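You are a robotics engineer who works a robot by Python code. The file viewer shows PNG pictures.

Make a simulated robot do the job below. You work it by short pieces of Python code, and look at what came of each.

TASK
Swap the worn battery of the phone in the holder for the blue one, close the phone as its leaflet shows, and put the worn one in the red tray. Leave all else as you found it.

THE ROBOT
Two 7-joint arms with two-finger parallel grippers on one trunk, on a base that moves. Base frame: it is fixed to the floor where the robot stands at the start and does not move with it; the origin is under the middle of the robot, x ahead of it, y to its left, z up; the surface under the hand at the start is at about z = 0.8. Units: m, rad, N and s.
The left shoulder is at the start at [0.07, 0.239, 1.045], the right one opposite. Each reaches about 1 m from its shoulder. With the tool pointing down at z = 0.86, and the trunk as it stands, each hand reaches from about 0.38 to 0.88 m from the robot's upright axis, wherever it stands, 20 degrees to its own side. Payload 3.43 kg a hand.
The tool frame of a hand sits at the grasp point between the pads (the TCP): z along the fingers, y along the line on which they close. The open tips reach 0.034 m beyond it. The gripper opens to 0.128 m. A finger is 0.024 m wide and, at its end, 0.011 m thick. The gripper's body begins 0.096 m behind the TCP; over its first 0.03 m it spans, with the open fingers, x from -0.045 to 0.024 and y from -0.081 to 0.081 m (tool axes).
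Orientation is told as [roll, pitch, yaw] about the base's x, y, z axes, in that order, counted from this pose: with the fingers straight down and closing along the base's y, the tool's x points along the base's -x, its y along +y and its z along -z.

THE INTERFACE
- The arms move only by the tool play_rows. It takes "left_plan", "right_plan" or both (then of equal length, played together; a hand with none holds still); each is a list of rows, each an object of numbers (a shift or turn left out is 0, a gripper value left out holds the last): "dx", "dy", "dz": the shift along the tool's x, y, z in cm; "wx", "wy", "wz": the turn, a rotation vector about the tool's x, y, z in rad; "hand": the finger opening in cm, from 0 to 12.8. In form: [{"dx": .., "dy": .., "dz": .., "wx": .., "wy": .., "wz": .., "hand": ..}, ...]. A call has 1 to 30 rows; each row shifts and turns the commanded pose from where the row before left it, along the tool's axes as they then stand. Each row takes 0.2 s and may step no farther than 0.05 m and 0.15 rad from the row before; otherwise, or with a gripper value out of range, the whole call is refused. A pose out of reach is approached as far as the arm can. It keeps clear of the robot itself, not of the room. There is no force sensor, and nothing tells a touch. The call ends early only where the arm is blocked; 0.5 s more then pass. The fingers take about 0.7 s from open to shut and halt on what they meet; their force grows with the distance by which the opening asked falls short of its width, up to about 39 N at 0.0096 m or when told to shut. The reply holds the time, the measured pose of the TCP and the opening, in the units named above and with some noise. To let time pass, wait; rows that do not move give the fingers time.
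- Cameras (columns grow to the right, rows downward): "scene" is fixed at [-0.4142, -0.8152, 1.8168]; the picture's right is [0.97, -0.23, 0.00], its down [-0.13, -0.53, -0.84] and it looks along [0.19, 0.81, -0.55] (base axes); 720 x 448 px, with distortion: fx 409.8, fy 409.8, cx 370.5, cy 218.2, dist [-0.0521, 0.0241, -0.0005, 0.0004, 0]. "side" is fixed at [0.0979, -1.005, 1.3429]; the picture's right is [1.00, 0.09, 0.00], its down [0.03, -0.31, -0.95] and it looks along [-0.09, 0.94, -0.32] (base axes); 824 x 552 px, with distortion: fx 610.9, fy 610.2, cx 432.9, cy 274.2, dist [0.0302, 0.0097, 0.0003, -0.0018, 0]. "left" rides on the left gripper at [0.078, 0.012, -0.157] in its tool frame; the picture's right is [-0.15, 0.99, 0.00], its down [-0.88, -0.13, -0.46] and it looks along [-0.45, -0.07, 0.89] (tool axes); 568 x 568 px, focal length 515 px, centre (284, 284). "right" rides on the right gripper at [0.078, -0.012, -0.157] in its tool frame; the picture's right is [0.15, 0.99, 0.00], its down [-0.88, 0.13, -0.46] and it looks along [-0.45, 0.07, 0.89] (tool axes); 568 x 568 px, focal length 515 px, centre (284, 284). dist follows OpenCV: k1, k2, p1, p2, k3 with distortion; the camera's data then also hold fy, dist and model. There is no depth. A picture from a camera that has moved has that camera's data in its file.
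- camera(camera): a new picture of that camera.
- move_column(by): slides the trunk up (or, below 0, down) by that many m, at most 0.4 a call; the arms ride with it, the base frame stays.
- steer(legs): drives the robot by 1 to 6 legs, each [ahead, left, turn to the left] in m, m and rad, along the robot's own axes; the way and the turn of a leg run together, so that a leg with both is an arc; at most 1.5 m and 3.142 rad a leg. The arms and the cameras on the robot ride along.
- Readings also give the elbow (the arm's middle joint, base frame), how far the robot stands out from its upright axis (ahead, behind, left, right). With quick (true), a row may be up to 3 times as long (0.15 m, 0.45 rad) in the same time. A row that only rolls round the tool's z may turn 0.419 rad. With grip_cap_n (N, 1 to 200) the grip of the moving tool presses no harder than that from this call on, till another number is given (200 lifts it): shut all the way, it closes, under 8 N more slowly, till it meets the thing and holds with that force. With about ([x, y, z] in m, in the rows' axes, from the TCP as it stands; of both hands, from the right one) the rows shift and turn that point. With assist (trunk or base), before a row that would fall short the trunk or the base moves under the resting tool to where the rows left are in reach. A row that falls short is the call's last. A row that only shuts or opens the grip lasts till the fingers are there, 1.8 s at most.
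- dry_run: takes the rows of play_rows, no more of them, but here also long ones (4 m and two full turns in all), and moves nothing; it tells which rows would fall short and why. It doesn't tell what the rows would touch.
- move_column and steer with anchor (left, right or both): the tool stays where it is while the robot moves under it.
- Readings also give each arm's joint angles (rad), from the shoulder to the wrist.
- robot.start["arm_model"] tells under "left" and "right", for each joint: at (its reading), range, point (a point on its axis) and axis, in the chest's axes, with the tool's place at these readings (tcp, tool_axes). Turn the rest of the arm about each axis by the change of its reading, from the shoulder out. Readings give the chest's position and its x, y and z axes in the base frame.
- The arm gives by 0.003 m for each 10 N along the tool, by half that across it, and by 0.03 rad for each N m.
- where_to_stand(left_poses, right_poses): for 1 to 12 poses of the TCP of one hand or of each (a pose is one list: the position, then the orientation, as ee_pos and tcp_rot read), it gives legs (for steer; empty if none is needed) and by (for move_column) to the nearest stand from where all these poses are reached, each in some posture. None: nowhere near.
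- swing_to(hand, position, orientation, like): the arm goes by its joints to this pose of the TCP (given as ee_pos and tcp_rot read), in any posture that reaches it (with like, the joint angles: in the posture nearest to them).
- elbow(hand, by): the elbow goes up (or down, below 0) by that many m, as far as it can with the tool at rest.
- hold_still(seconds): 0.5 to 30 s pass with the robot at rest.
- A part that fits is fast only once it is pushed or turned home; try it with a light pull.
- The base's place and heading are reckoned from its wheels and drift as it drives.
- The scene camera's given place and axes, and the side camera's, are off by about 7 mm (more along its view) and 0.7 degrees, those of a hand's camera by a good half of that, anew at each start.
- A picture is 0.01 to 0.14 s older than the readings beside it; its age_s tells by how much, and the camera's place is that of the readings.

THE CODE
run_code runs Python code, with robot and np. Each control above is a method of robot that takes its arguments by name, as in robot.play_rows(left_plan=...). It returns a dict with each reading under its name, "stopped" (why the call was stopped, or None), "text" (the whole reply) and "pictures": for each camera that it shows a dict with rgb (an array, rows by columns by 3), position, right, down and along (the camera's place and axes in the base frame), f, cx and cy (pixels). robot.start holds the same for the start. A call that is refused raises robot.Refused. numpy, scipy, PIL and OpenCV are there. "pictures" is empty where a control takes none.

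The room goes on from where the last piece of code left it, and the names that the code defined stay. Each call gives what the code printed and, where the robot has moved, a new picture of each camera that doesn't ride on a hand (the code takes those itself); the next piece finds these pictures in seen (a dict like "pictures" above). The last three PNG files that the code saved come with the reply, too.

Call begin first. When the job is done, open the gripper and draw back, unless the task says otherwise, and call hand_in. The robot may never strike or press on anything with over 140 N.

Request:
begin()

```text
The code runs in /workdir/runs/start0.
t: 0.0
left_ee_pos: [0.4483, 0.5663, 0.971]
left_tcp_rot: [-0.001, 0.002, -0.001]
left_grip_width: 0.1281
left_joint angles: [1.627, 1.435, -1.164, 1.831, 1.703, -2.012, 0.428]
left_elbow: [0.1578, 0.6609, 1.0633]
right_ee_pos: [0.6328, -0.024, 1.0229]
right_tcp_rot: [-0.002, 0.003, -0.001]
right_grip_width: 0.1281
right_joint angles: [1.726, 0.215, -1.204, 1.374, -1.492, 1.988, -1.937]
right_elbow: [0.4861, -0.3013, 1.1216]
trunk travel left (down, up): [-0.525, 0.415]
robot x, y, heading: [0.0006, 0.0004, 0.001]
stands out: [0.685, 0.299, 0.733, 0.38]
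chest position: [0.0044, 0.003, 1.0444]
chest axes: [[1.0, 0.0, -0.0037], [0.0, 1.0, -0.002], [0.0037, 0.002, 1.0]]
at 0 s; pictures: scene, side
```

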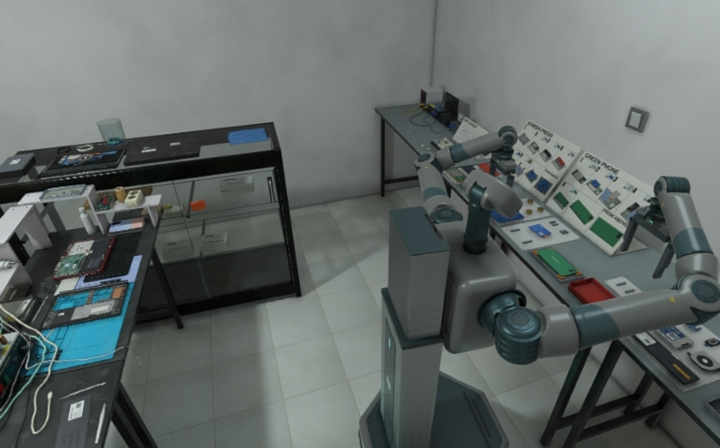

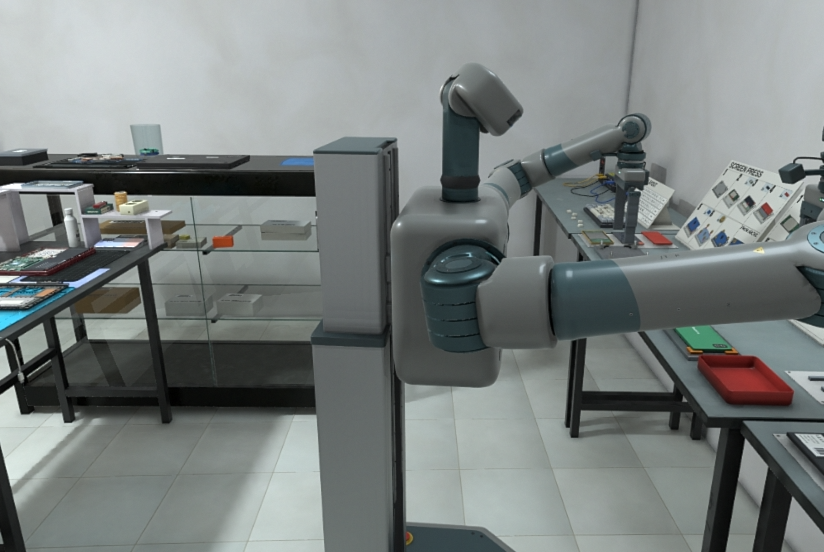

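```python
from PIL import Image
import time
def save(p,name,scale=1):
    im=Image.fromarray(p['rgb'])
    if scale!=1: im=im.resize((int(im.width*scale),int(im.height*scale)),Image.LANCZOS)
    im.save(name)
for c in ['left','right']:
    r=robot.camera(camera=c)
    p=r['pictures'][c]
    save(p,c+'.png',1.5)
    print({k:v for k,v in p.items() if k!='rgb'})
print(r['text'])
print(robot.start['arm_model'])
print(robot.start.keys())
im=Image.fromarray(robot.start['pictures']['scene']['rgb']).crop((420,80,720,400)).resize((1200,1280),Image.LANCZOS);im.save('sc.png')
```

```text
{'position': array([0.3711, 0.578 , 1.129 ]), 'right': array([ 0.1459,  0.9893, -0.0031]), 'down': array([ 0.8811, -0.1285,  0.4552]), 'along': array([ 0.4499, -0.0692, -0.8904]), 'f': 514.8, 'cx': 284.0, 'cy': 284.0, 'age_s': 0.039}
{'position': array([ 0.5551, -0.0361,  1.1797]), 'right': array([-0.146 ,  0.9893, -0.001 ]), 'down': array([0.8808, 0.1306, 0.455 ]), 'along': array([ 0.4503,  0.0656, -0.8905]), 'f': 514.8, 'cx': 284.0, 'cy': 284.0, 'age_s': 0.031}
taken
{'left': {'at': [1.62717, 1.43553, -1.16431, 1.8305, 1.70379, -2.01236, 0.42673], 'range': [[-1.15192, 2.96706], [-0.40143, 2.56563], [-2.56563, 2.56563], [0.03491, 2.51327], [-2.86234, 2.86234], [-2.00713, 2.00713], [-3.00197, 3.00197]], 'point': [[0.0661, 0.1612, 0.0009], [0.0661, 0.2374, 0.0011], [0.0834, 0.3647, 0.0024], [0.1527, 0.6578, 0.0201], [0.2527, 0.6476, 0.0706], [0.4405, 0.5617, 0.1694], [0.4408, 0.5619, 0.1144]], 'axis': [[0.0, -1.0, -0.002], [-0.0601, -0.002, 0.9982], [-0.1346, -0.9908, -0.0101], [0.4462, -0.0516, -0.8934], [-0.8205, 0.375, -0.4314], [-0.4133, -0.9106, -0.0055], [-0.0064, -0.0031, 1.0]], 'slides': [False, False, False, False, False, False, False], 'tcp': [0.442, 0.5625, -0.0666], 'tool_axes': [[-1.0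, -0.0007, -0.0064], [-0.0007, 1.0, 0.0031], [0.0064, 0.0031, -1.0]]}, 'right': {'at': [1.72648, 0.21415, -1.20498, 1.37357, -1.49295, 1.98758, -1.93749], 'range': [[-1.15192, 2.96706], [-0.40143, 2.56563], [-2.56563, 2.56563], [0.03491, 2.51327], [-2.86234, 2.86234], [-2.00713, 2.00713], [-3.00197, 3.00197]], 'point': [[0.0661, -0.1654, 0.0003], [0.0661, -0.2415, 0.0001], [0.1901, -0.2689, 0.02], [0.484, -0.3029, 0.079], [0.549, -0.2237, 0.1256], [0.6235, -0.0286, 0.2193], [0.6238, -0.0285, 0.1643]], 'axis': [[0.0, -1.0, -0.002], [0.1587, 0.002, -0.9873], [0.9648, -0.2127, 0.1547], [-0.2232, -0.3514, 0.9092], [0.3254, 0.8524, 0.4093], [-0.9334, 0.3588, -0.0049], [0.0064, 0.0029, -1.0]], 'slides': [False, False, False, False, False, False, False], 'tcp': [0.625, -0.0279, -0.0167], 'tool_axes': [[-1.0, 0.0002, -0.0064], [0.0002, 1.0, 0.0029], [0.0064, 0.0029, -1.0]]}}
dict_keys(['stopped', 'text', 't', 'left_ee_pos', 'left_tcp_rot', 'left_grip_width', 'left_joint angles', 'left_elbow', 'right_ee_pos', 'right_tcp_rot', 'right_grip_width', 'right_joint angles', 'right_elbow', 'trunk travel left (down, up)', 'robot x, y, heading', 'stands out', 'chest position', 'chest axes', 'pictures', 'arm_model'])
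at 0 s; pictures: left.png, right.png, sc.png
```

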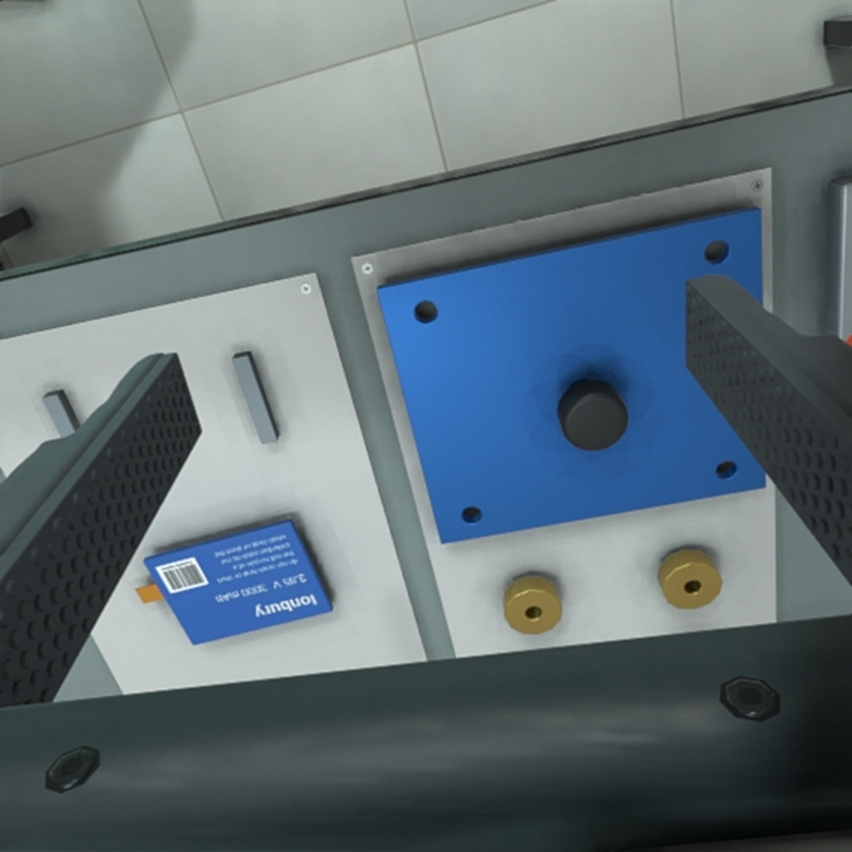

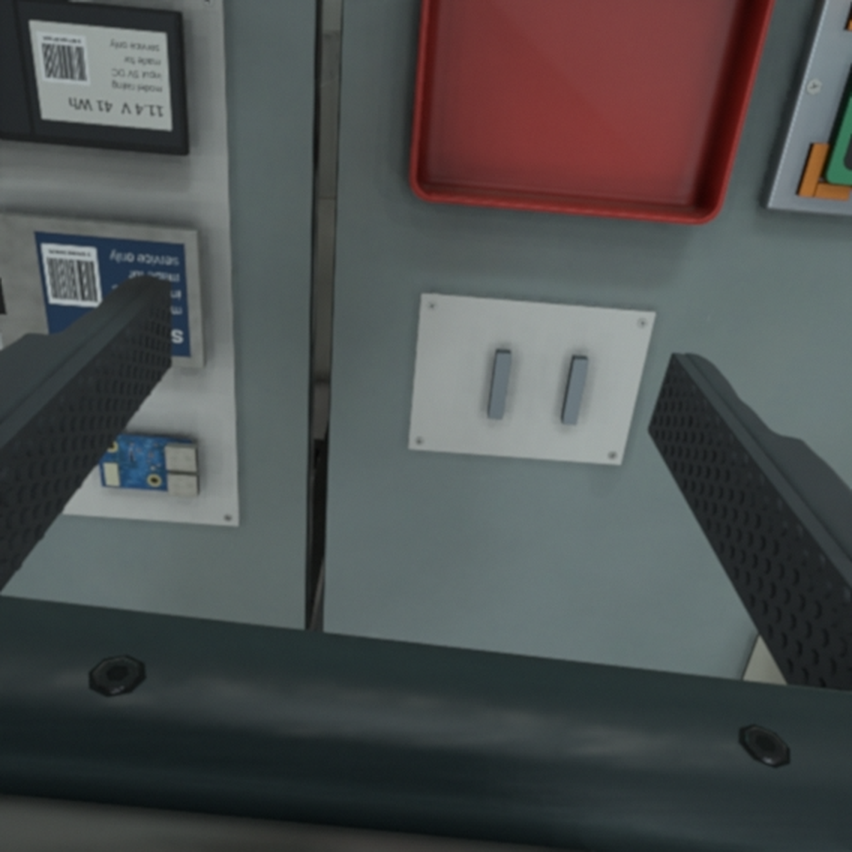

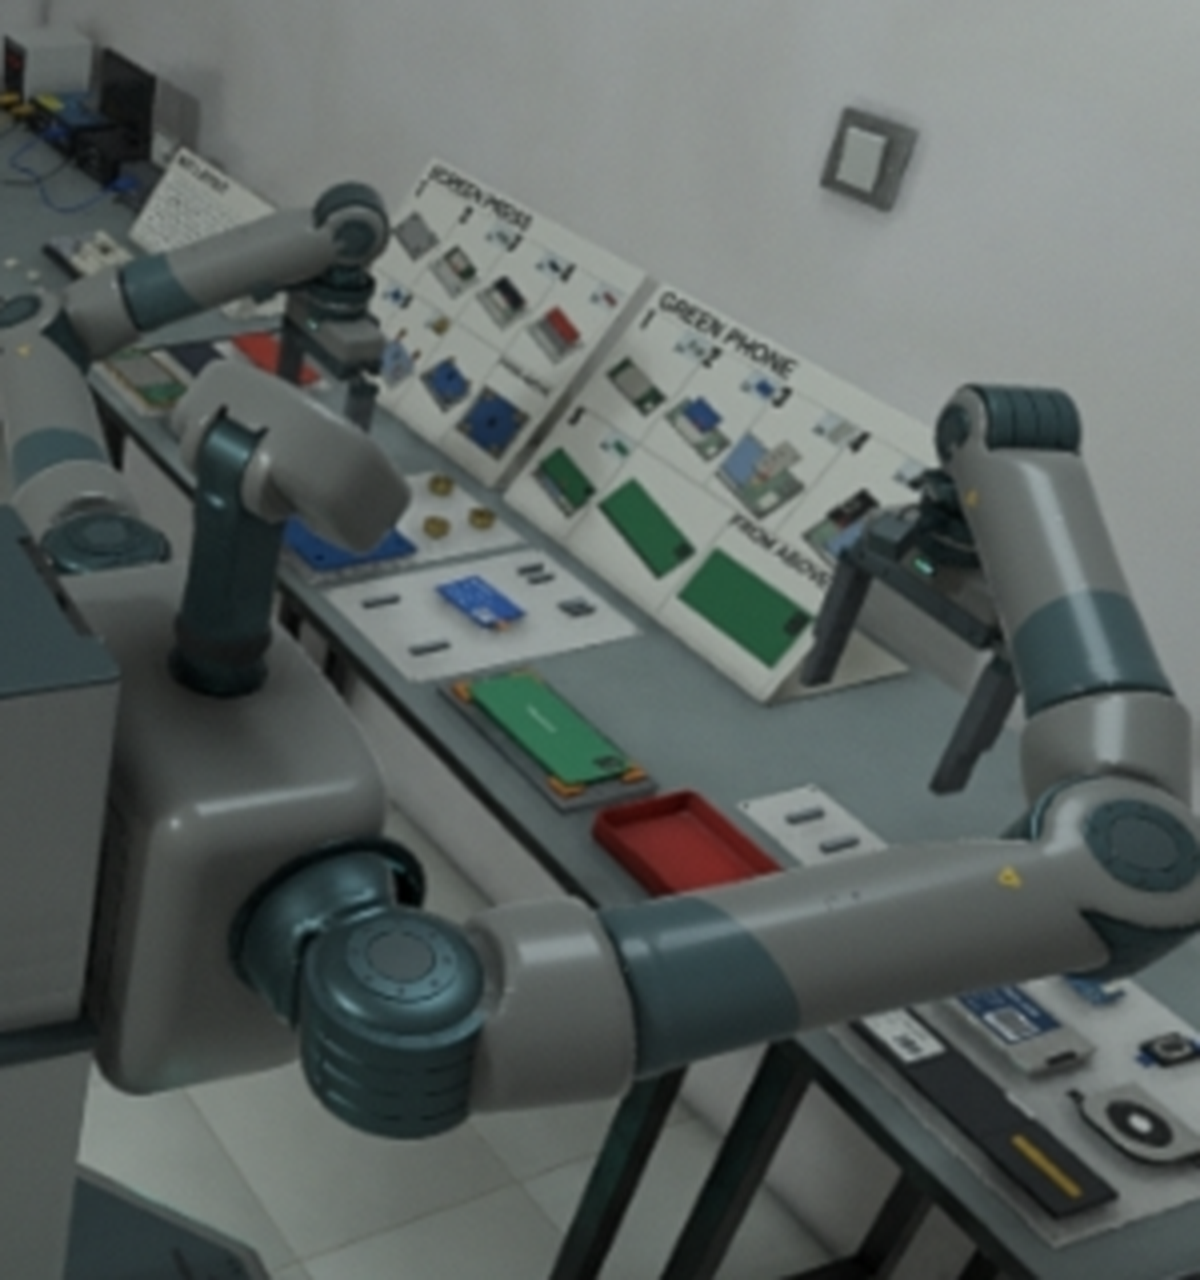

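```python
import cv2
from scipy.spatial.transform import Rotation as Rot
R0=np.diag([-1.,1,-1])
def rpy2R(rpy): return Rot.from_euler('xyz',rpy).as_matrix()@R0
def R2rpy(R): return Rot.from_matrix(R@R0.T).as_euler('xyz')
def ray(p,u,v):
    f=p['f']; fy=p.get('fy',f)
    if 'dist' in p and p['dist'] is not None:
        K=np.array([[f,0,p['cx']],[0,fy,p['cy']],[0,0,1]])
        x,y=cv2.undistortPoints(np.array([[[u,v]]],float),K,np.array(p['dist'],float))[0,0]
    else:
        x=(u-p['cx'])/f;y=(v-p['cy'])/fy
    d=np.array(p['along'])+x*np.array(p['right'])+y*np.array(p['down'])
    return np.array(p['position']),d/np.linalg.norm(d)
def onz(p,u,v,z):
    o,d=ray(p,u,v); return o+d*(z-o[2])/d[2]
def proj(p,X):
    d=np.array(X)-p['position']
    z=d@p['along']
    return np.array([p['cx']+p['f']*(d@p['right'])/z,p['cy']+p['f']*(d@p['down'])/z])
def tri(obs):
    A=np.zeros((3,3));b=np.zeros(3)
    for p,u,v in obs:
        o,d=ray(p,u,v);M=np.eye(3)-np.outer(d,d);A+=M;b+=M@o
    X=np.linalg.solve(A,b)
    return X,[np.round(proj(p,X)-[u,v],1) for p,u,v in obs]
sc=robot.start['pictures']['scene']
print({k:v for k,v in sc.items() if k!='rgb'})
for n,(u,v) in dict(phone=(550,725),tray=(690,850),batt=(480,600),leafBL=(505,500),leafBR=(770,700),brk=(570,605),rest=(820,830)).items():
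    print(n,onz(sc,420+u/4,80+v/4,0.8).round(3))
```

```text
{'position': array([-0.4142, -0.8152,  1.8168]), 'right': array([ 0.9734, -0.229 ,  0.    ]), 'down': array([-0.1252, -0.5323, -0.8373]), 'along': array([ 0.1917,  0.815 , -0.5468]), 'f': 409.8, 'cx': 370.5, 'cy': 218.2, 'fy': 409.8, 'dist': array([-0.0521,  0.0241, -0.0005,  0.0004,  0.    ]), 'model': 'radial', 'age_s': 0.082}
phone [0.589 0.229 0.8  ]
tray [0.606 0.042 0.8  ]
batt [0.643 0.438 0.8  ]
leafBL [0.793 0.619 0.8  ]
leafBR [0.832 0.211 0.8  ]
brk [0.735 0.406 0.8  ]
rest [0.741 0.036 0.8  ]
at 0 s; pictures: none, as the robot has not moved
```

```python
S={'r':robot.start}
def upd(r):
    if 'left_ee_pos' in r: S['r']=r
    return r
def pose(h):
    r=S['r']; return np.array(r[h+'_ee_pos'],float), rpy2R(r[h+'_tcp_rot'])
CMD={}
for h in ['left','right']: CMD[h]=pose(h)
def mkrows(p0,Ra,p1,Rb,step=0.04,astep=0.13,hand=None,n=None):
    rv=Rot.from_matrix(Ra.T@Rb).as_rotvec()
    if n is None: n=int(max(1,np.ceil(np.linalg.norm(p1-p0)/step),np.ceil(np.linalg.norm(rv)/astep)))
    rows=[];Rc=Ra.copy();dp=(p1-p0)/n;dR=Rot.from_rotvec(rv/n).as_matrix()
    for i in range(n):
        d=Rc.T@dp*100
        row=dict(dx=float(d[0]),dy=float(d[1]),dz=float(d[2]),wx=float(rv[0]/n),wy=float(rv[1]/n),wz=float(rv[2]/n))
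        if hand is not None: row['hand']=float(hand)
        rows.append(row);Rc=Rc@dR
    return rows
def show(h):
    r=S['r'];print(h,'pos',np.round(r[h+'_ee_pos'],4),'rpy',np.round(r[h+'_tcp_rot'],3),'w',r[h+'_grip_width'],'t',r['t'],'stopped',r['stopped'])
def goto(h,pos=None,rpy=None,R=None,step=0.04,astep=0.13,hand=None,quiet=False,base='meas',**kw):
    p0,Ra=pose(h) if base=='meas' else CMD[h]
    p1=p0 if pos is None else np.array(pos,float)
    Rb=R if R is not None else (Ra if rpy is None else rpy2R(rpy))
    rows=mkrows(p0,Ra,p1,Rb,step,astep,hand)
    for i in range(0,len(rows),30):
        r=upd(robot.play_rows(**{h+'_plan':rows[i:i+30]},**kw))
        if r['stopped']: print('STOP',r['text']);break
    CMD[h]=(p1,Rb)
    if not quiet: show(h)
    return r
PICS={}
def cam(c,name=None,scale=1.5,rot=True):
    p=robot.camera(camera=c)['pictures'][c]
    if name:
        PICS[name]=p
        im=Image.fromarray(p['rgb'])
        if rot and c in('left','right'): im=im.rotate(180)
        im.resize((int(im.width*scale),int(im.height*scale)),Image.LANCZOS).save(name+'.png')
    return p
p=cam('right'); print('tray corner',onz(p,415/1.5,195/1.5,0.81),onz(p,715/1.5,220/1.5,0.81),'holder',onz(p,768/1.5,205/1.5,0.805))
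p=cam('left'); print('batt',onz(p,240/1.5,580/1.5,0.805))
rows=mkrows(*pose('right'),np.array([0.60,0.22,1.10]),rpy2R([0,-0.45,0]))
print(robot.dry_run(right_plan=rows)['text'])
```

```text
tray corner [ 0.62312436 -0.03162043  0.81      ] [0.61378696 0.11035882 0.81      ] holder [0.60410681 0.1350291  0.805     ]
batt [0.61057983 0.44289614 0.805     ]
every row is in reach
at 0 s; pictures: scene, side
```

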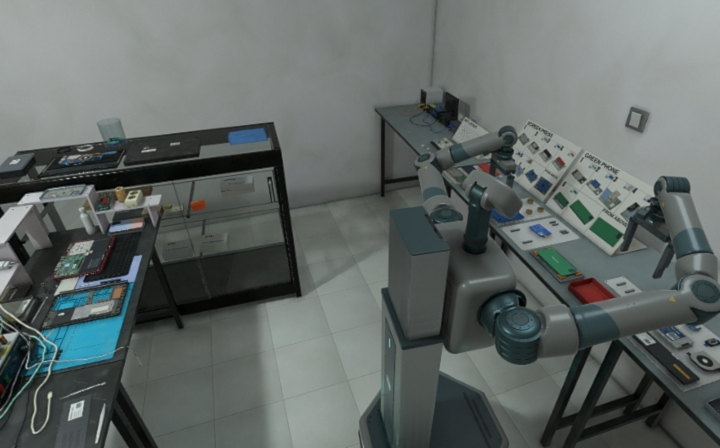

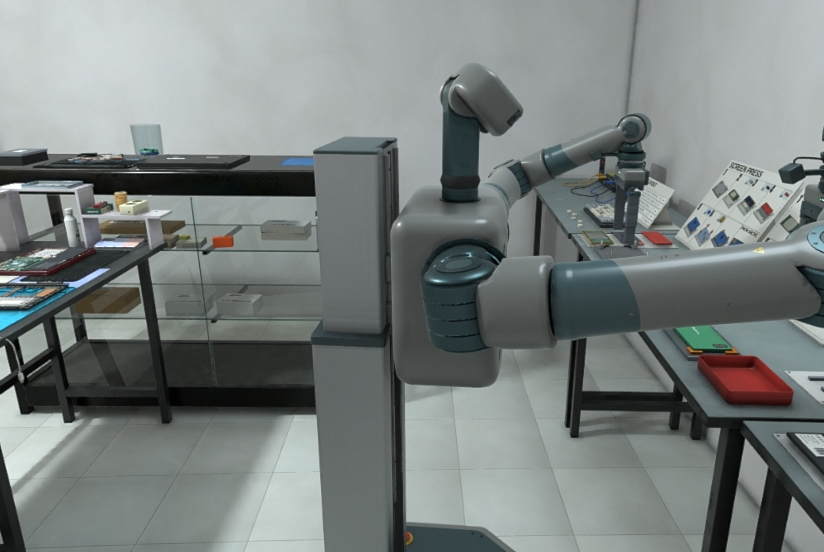

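```python
goto('right',[0.62,0.28,1.06],[0,-0.5,0])
cam('right','a',2)
```

```text
right pos [0.6179 0.2782 1.0605] rpy [ 0.002 -0.5    0.   ] w 0.1281 t 2.9 stopped None
at 3 s; pictures: scene, side, a.png
```

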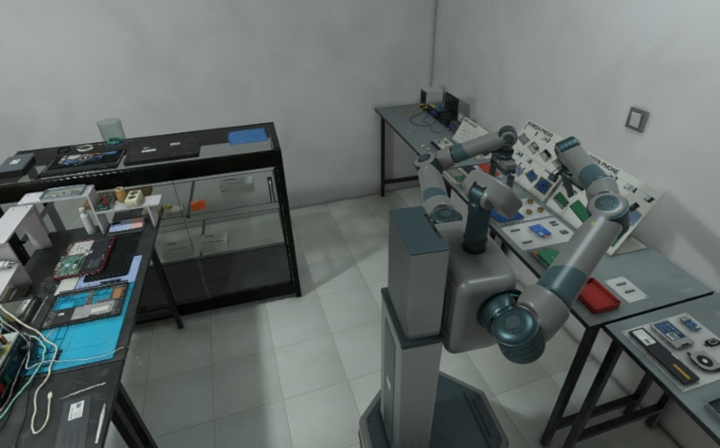

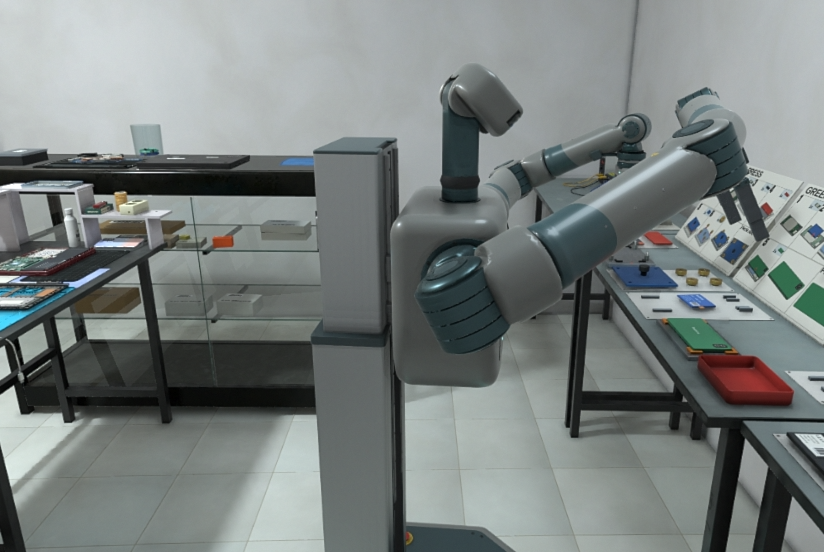

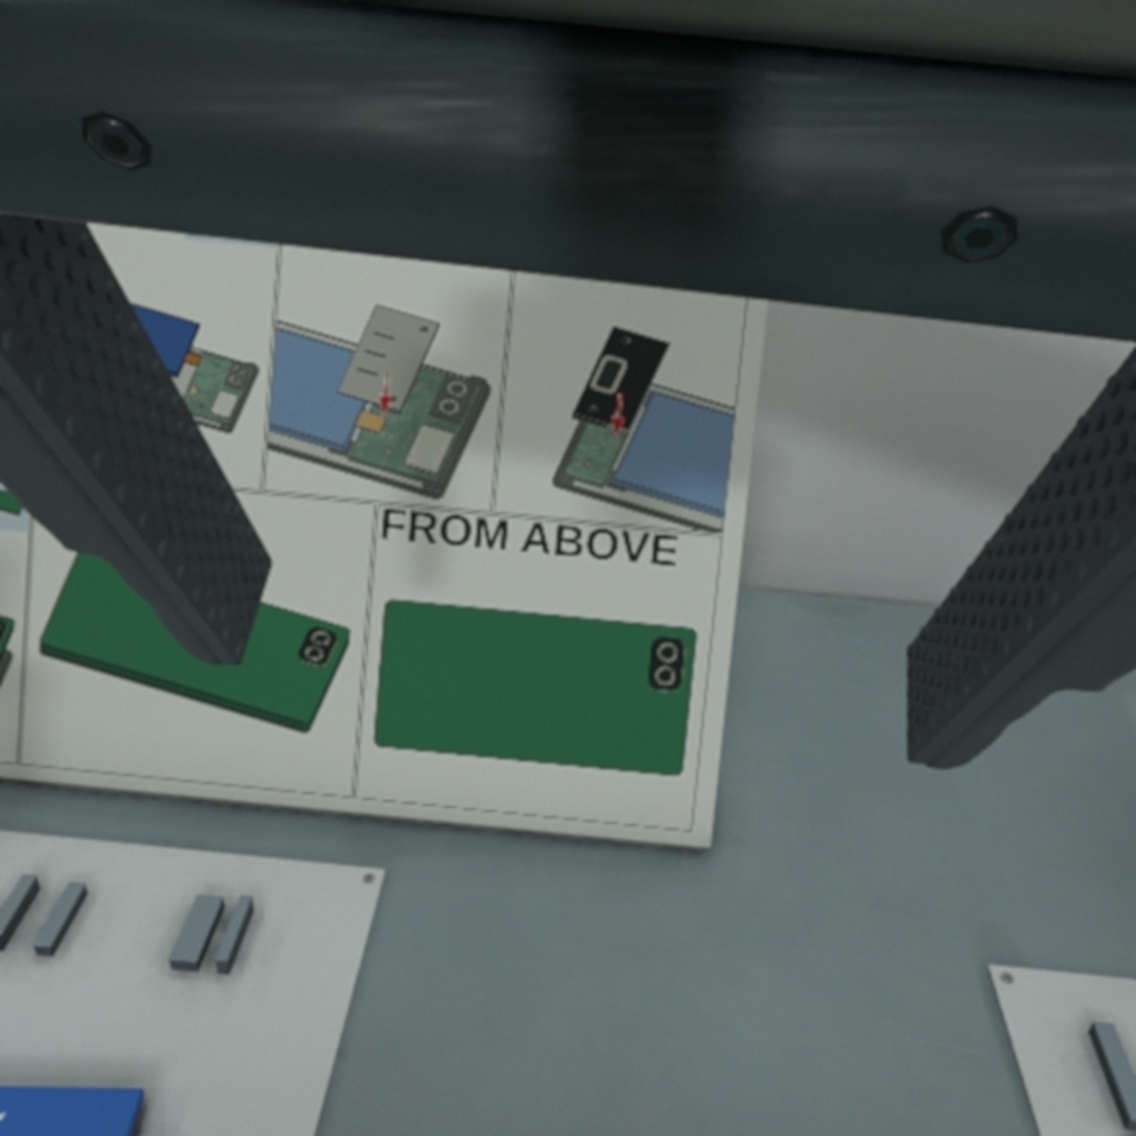

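```python
goto('left',[0.45,0.66,1.05])
goto('right',[0.66,0.39,1.07],[0,-0.8,0.0])
cam('right','a',2)
```

```text
left pos [0.452  0.657  1.0525] rpy [-0.003  0.002  0.001] w 0.1281 t 5.5 stopped None
right pos [0.6207 0.284  1.062 ] rpy [ 0.004 -0.523  0.   ] w 0.1281 t 6.9 stopped None
at 7 s; pictures: scene, side, a.png
```

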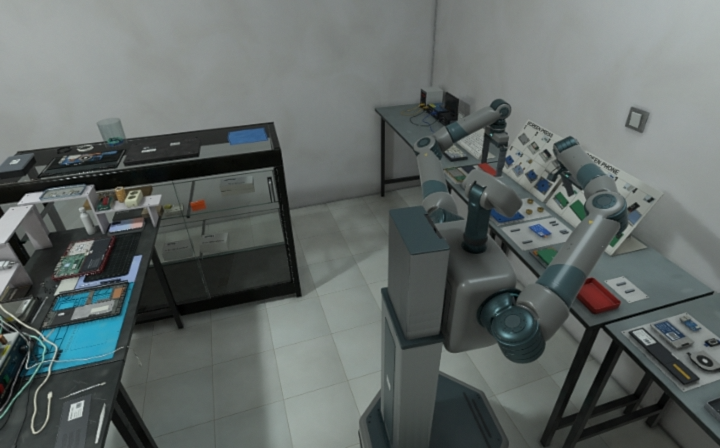

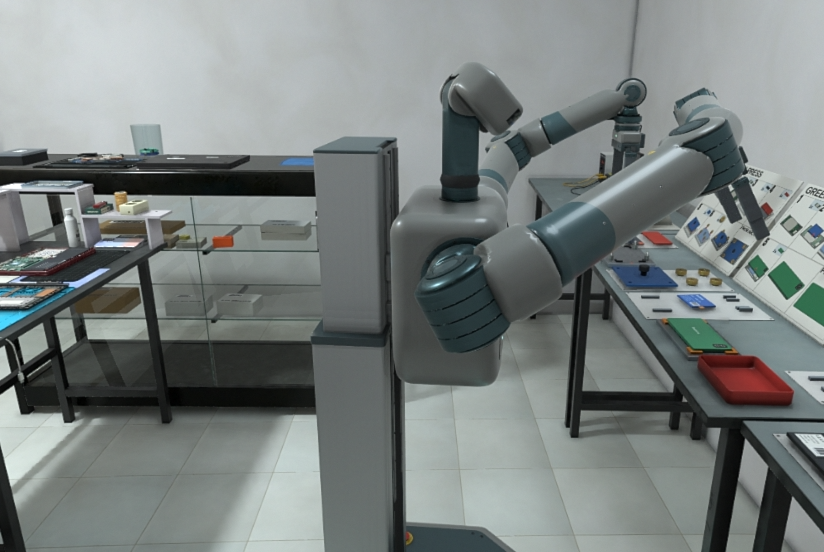

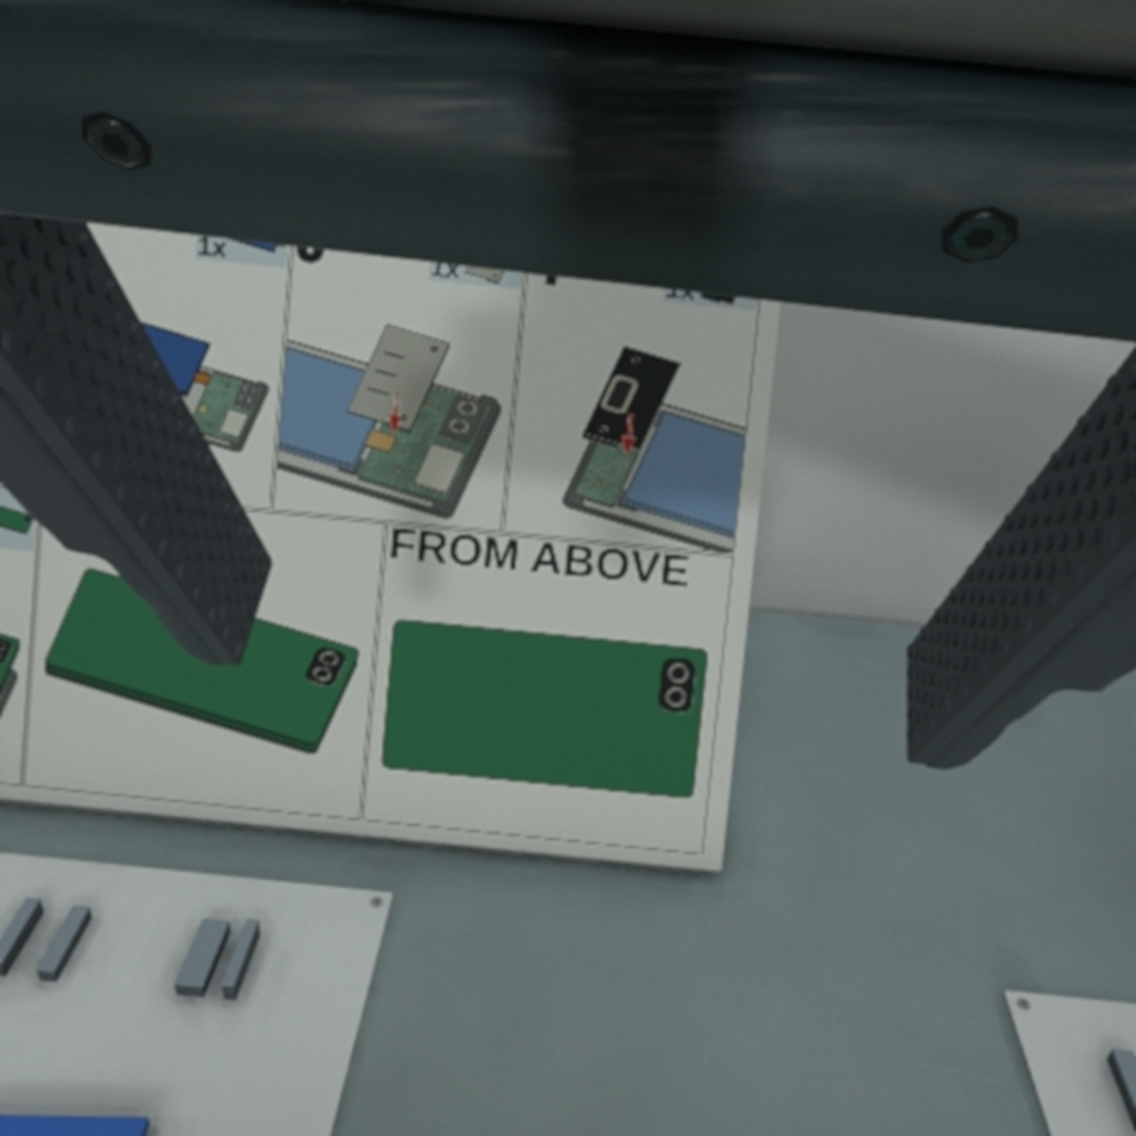

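```python
print(S['r']['text'])
goto('right',[0.56,0.05,1.05],[0,0,0])
rows=mkrows(*pose('left'),np.array([0.66,0.40,1.07]),rpy2R([0,-0.8,0]))
print(robot.dry_run(left_plan=rows)['text'])
```

```text
t: 6.9
left_ee_pos: [0.4521, 0.6568, 1.0528]
left_tcp_rot: [-0.003, 0.002, -0.001]
left_grip_width: 0.1281
left_joint angles: [2.604, 1.353, -2.143, 1.478, 1.731, -2.028, 0.101]
left_elbow: [0.1441, 0.6528, 1.1397]
right_ee_pos: [0.6207, 0.284, 1.062]
right_tcp_rot: [0.004, -0.523, 0.0]
right_grip_width: 0.1281
right_joint angles: [2.039, -0.394, -1.552, 0.974, -1.635, 1.567, -1.773]
right_elbow: [0.4107, -0.0433, 1.2187]
right hand out of reach, approached as far as the arm can: row 1 (row 1: joint 2 at its end (1 is at the shoulder); short by 0.034 m and 0.087 rad)
right joints allow a turn about the tool's z of: [4.712, -1.222]
trunk travel left (down, up): [-0.525, 0.415]
robot x, y, heading: [0.0006, 0.0004, 0.001]
stands out: [0.648, 0.299, 0.739, 0.314]
chest position: [0.0033, 0.0045, 1.0455]
chest axes: [[1.0, 0.0, -0.0033], [0.0, 1.0, -0.0033], [0.0033, 0.0033, 1.0]]
right pos [0.5589 0.0511 1.0504] rpy [0.004 0.    0.002] w 0.1281 t 8.9 stopped None
every row is in reach
at 9 s; pictures: scene, side
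```

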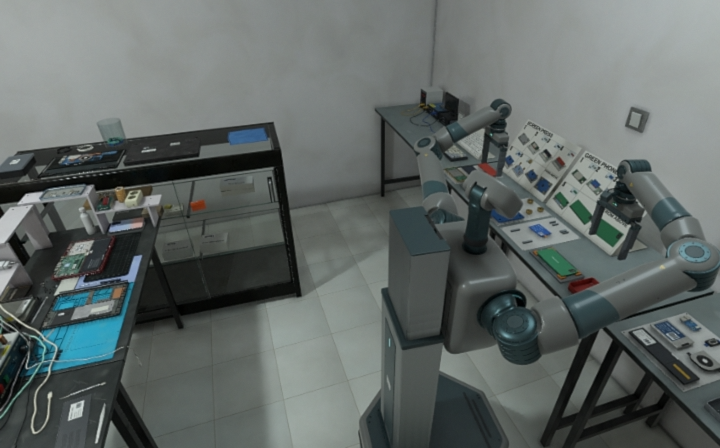

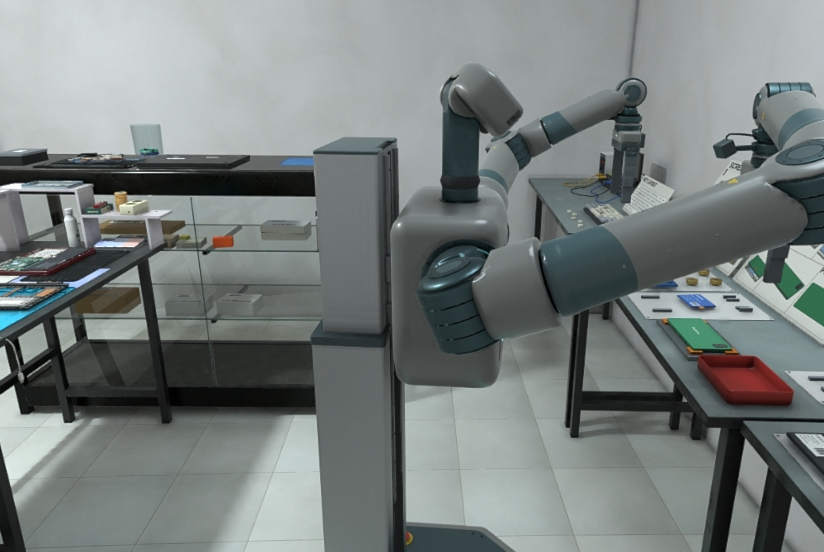

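```python
def goto(h,pos=None,rpy=None,R=None,step=0.04,astep=0.13,hand=None,quiet=False,base='meas',**kw):
    p0,Ra=pose(h) if base=='meas' else CMD[h]
    p1=p0 if pos is None else np.array(pos,float)
    Rb=R if R is not None else (Ra if rpy is None else rpy2R(rpy))
    rows=mkrows(p0,Ra,p1,Rb,step,astep,hand)
    for i in range(0,len(rows),30):
        r=upd(robot.play_rows(**{h+'_plan':rows[i:i+30]},**kw))
        if r['stopped'] or 'out of reach' in r['text'] or 'blocked' in r['text']:
            print('STOP',r['stopped'],[l for l in r['text'].split('\n') if 'reach' in l or 'block' in l]);break
    CMD[h]=(p1,Rb)
    if not quiet: show(h)
    return r
goto('left',[0.66,0.40,1.07],[0,-0.75,0])
cam('left','a',2)
goto('left',[0.72,0.48,1.02],[0,-0.75,0])
cam('left','b',2)
goto('left',[0.72,0.32,1.02],[0,-0.75,0])
cam('left','c',2)
```

```text
left pos [0.657  0.4009 1.0686] rpy [ 0.004 -0.75   0.001] w 0.1281 t 11.9 stopped None
left pos [0.7214 0.4809 1.021 ] rpy [ 0.    -0.754  0.002] w 0.1281 t 13.8 stopped None
left pos [0.7186 0.3199 1.0217] rpy [-0.001 -0.746  0.   ] w 0.1281 t 15.4 stopped None
at 15 s; pictures: scene, side, a.png, b.png, c.png
```

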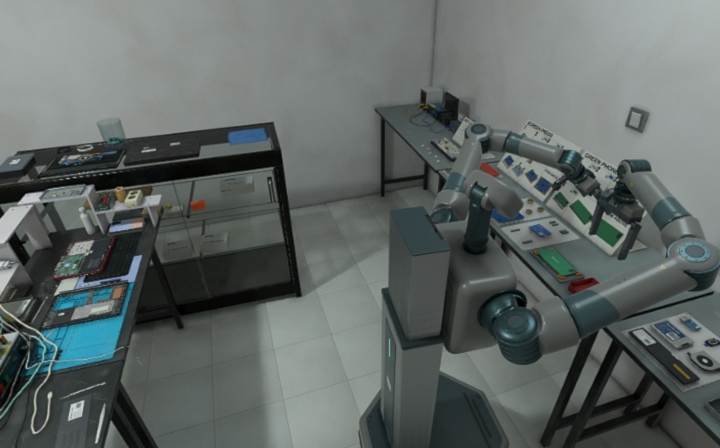

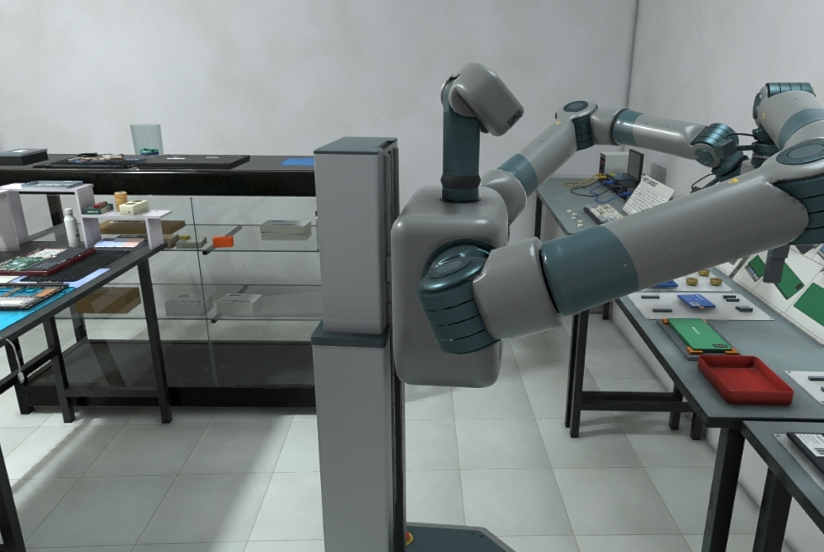

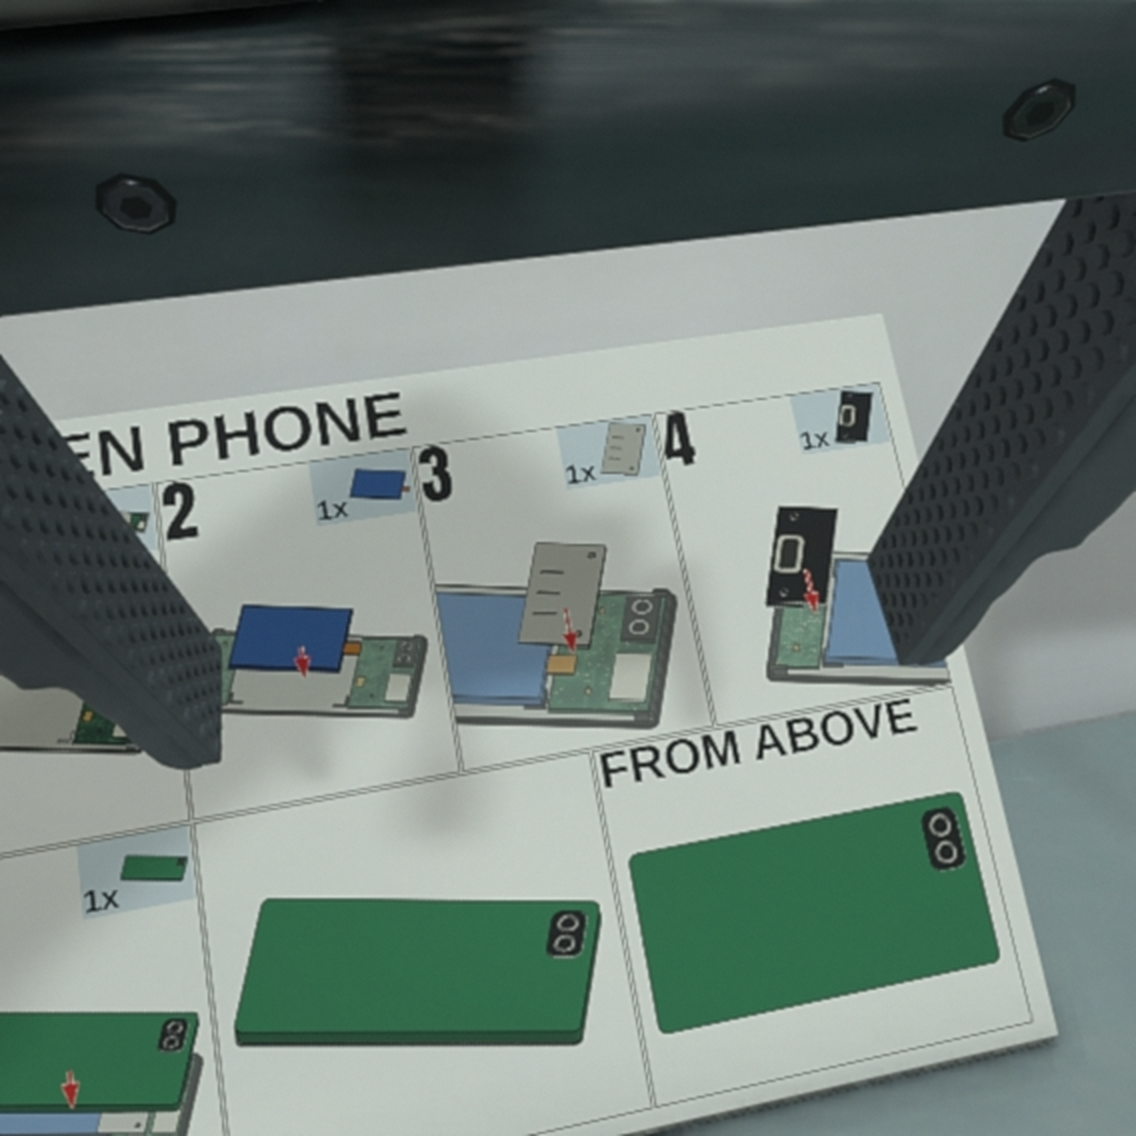

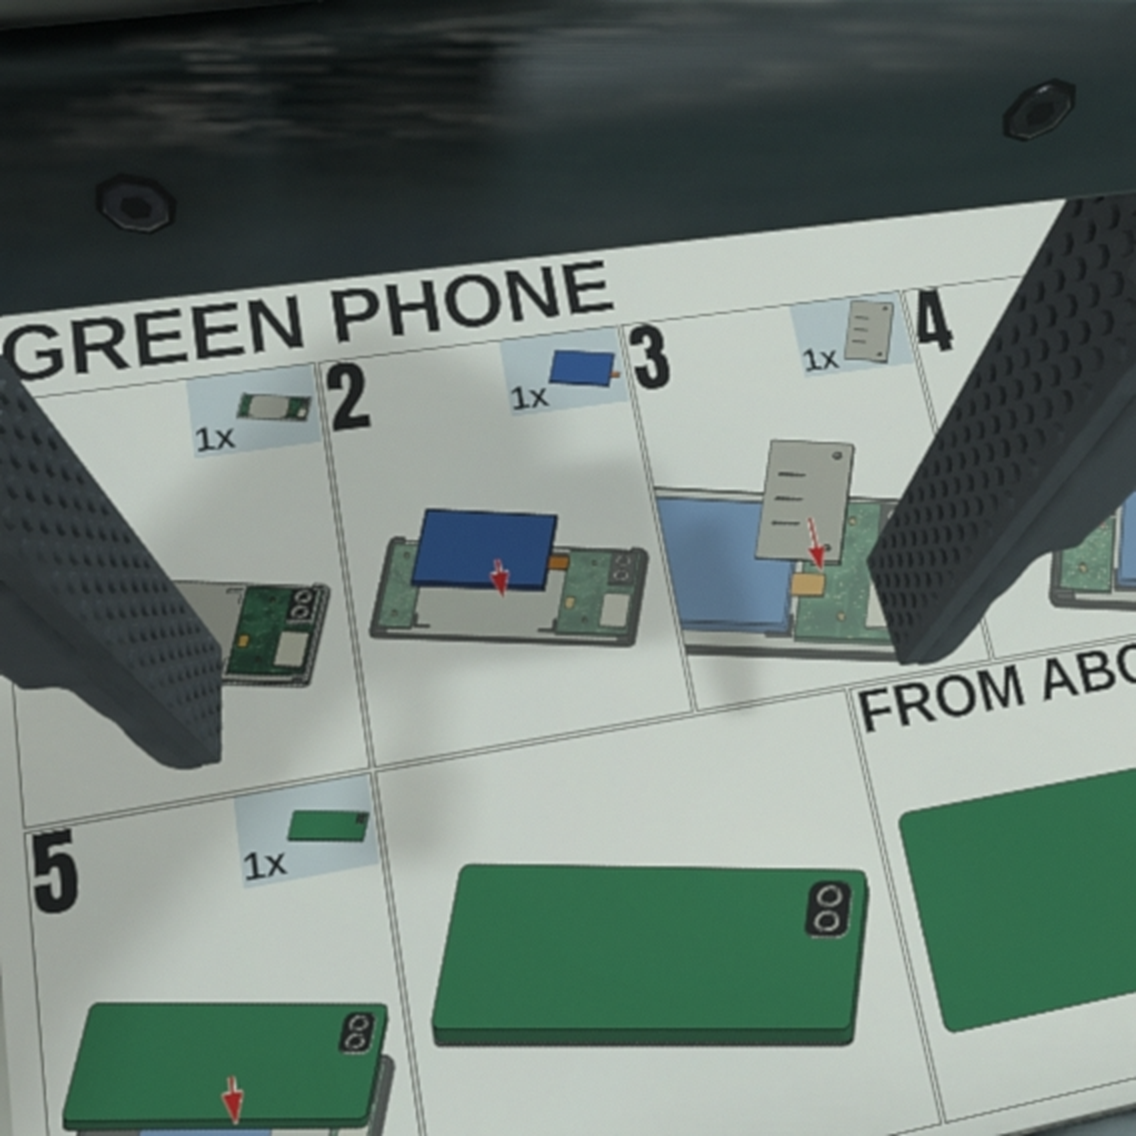

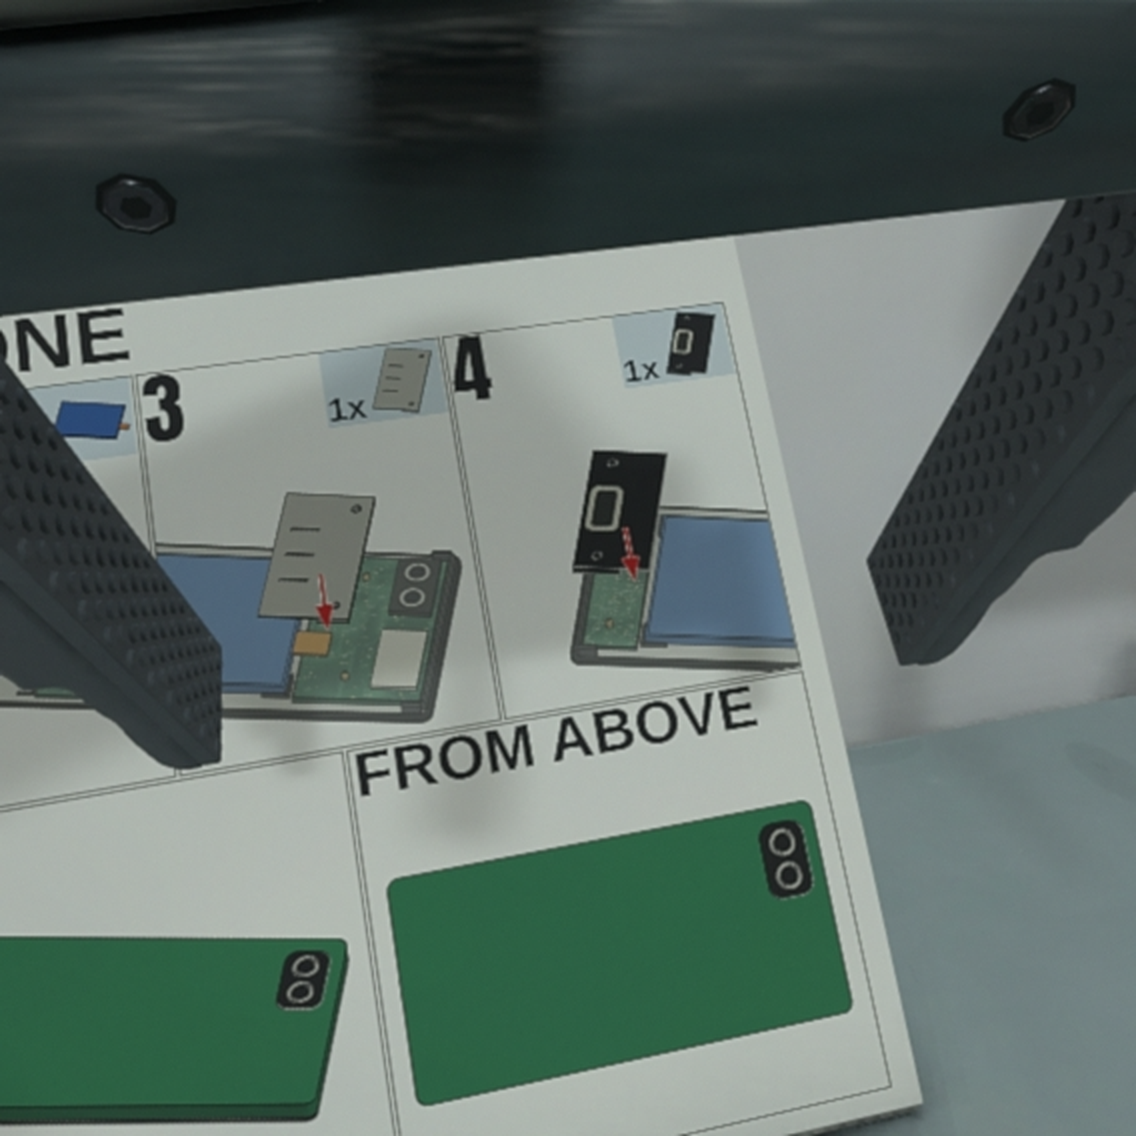

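```python
goto('left',[0.72,0.53,0.96],[0,-0.6,0])
cam('left','a',2)
goto('right',[0.56,-0.08,1.05],[0,0,0])
goto('left',[0.56,0.42,1.0],[0,0.15,0])
cam('left','b',2)
goto('left',[0.54,0.22,0.95],[0,0.15,0])
cam('left','c',2)
```

```text
left pos [0.7224 0.5316 0.956 ] rpy [-0.004 -0.6   -0.004] w 0.1281 t 17.1 stopped None
right pos [ 0.5594 -0.0797  1.05  ] rpy [ 0.     0.001 -0.008] w 0.1281 t 18.4 stopped None
left pos [0.5605 0.4194 1.0003] rpy [0.002 0.145 0.005] w 0.1281 t 20.2 stopped None
left pos [0.5378 0.2216 0.9496] rpy [-0.001  0.152 -0.009] w 0.1281 t 22.1 stopped None
at 22 s; pictures: scene, side, a.png, b.png, c.png
```

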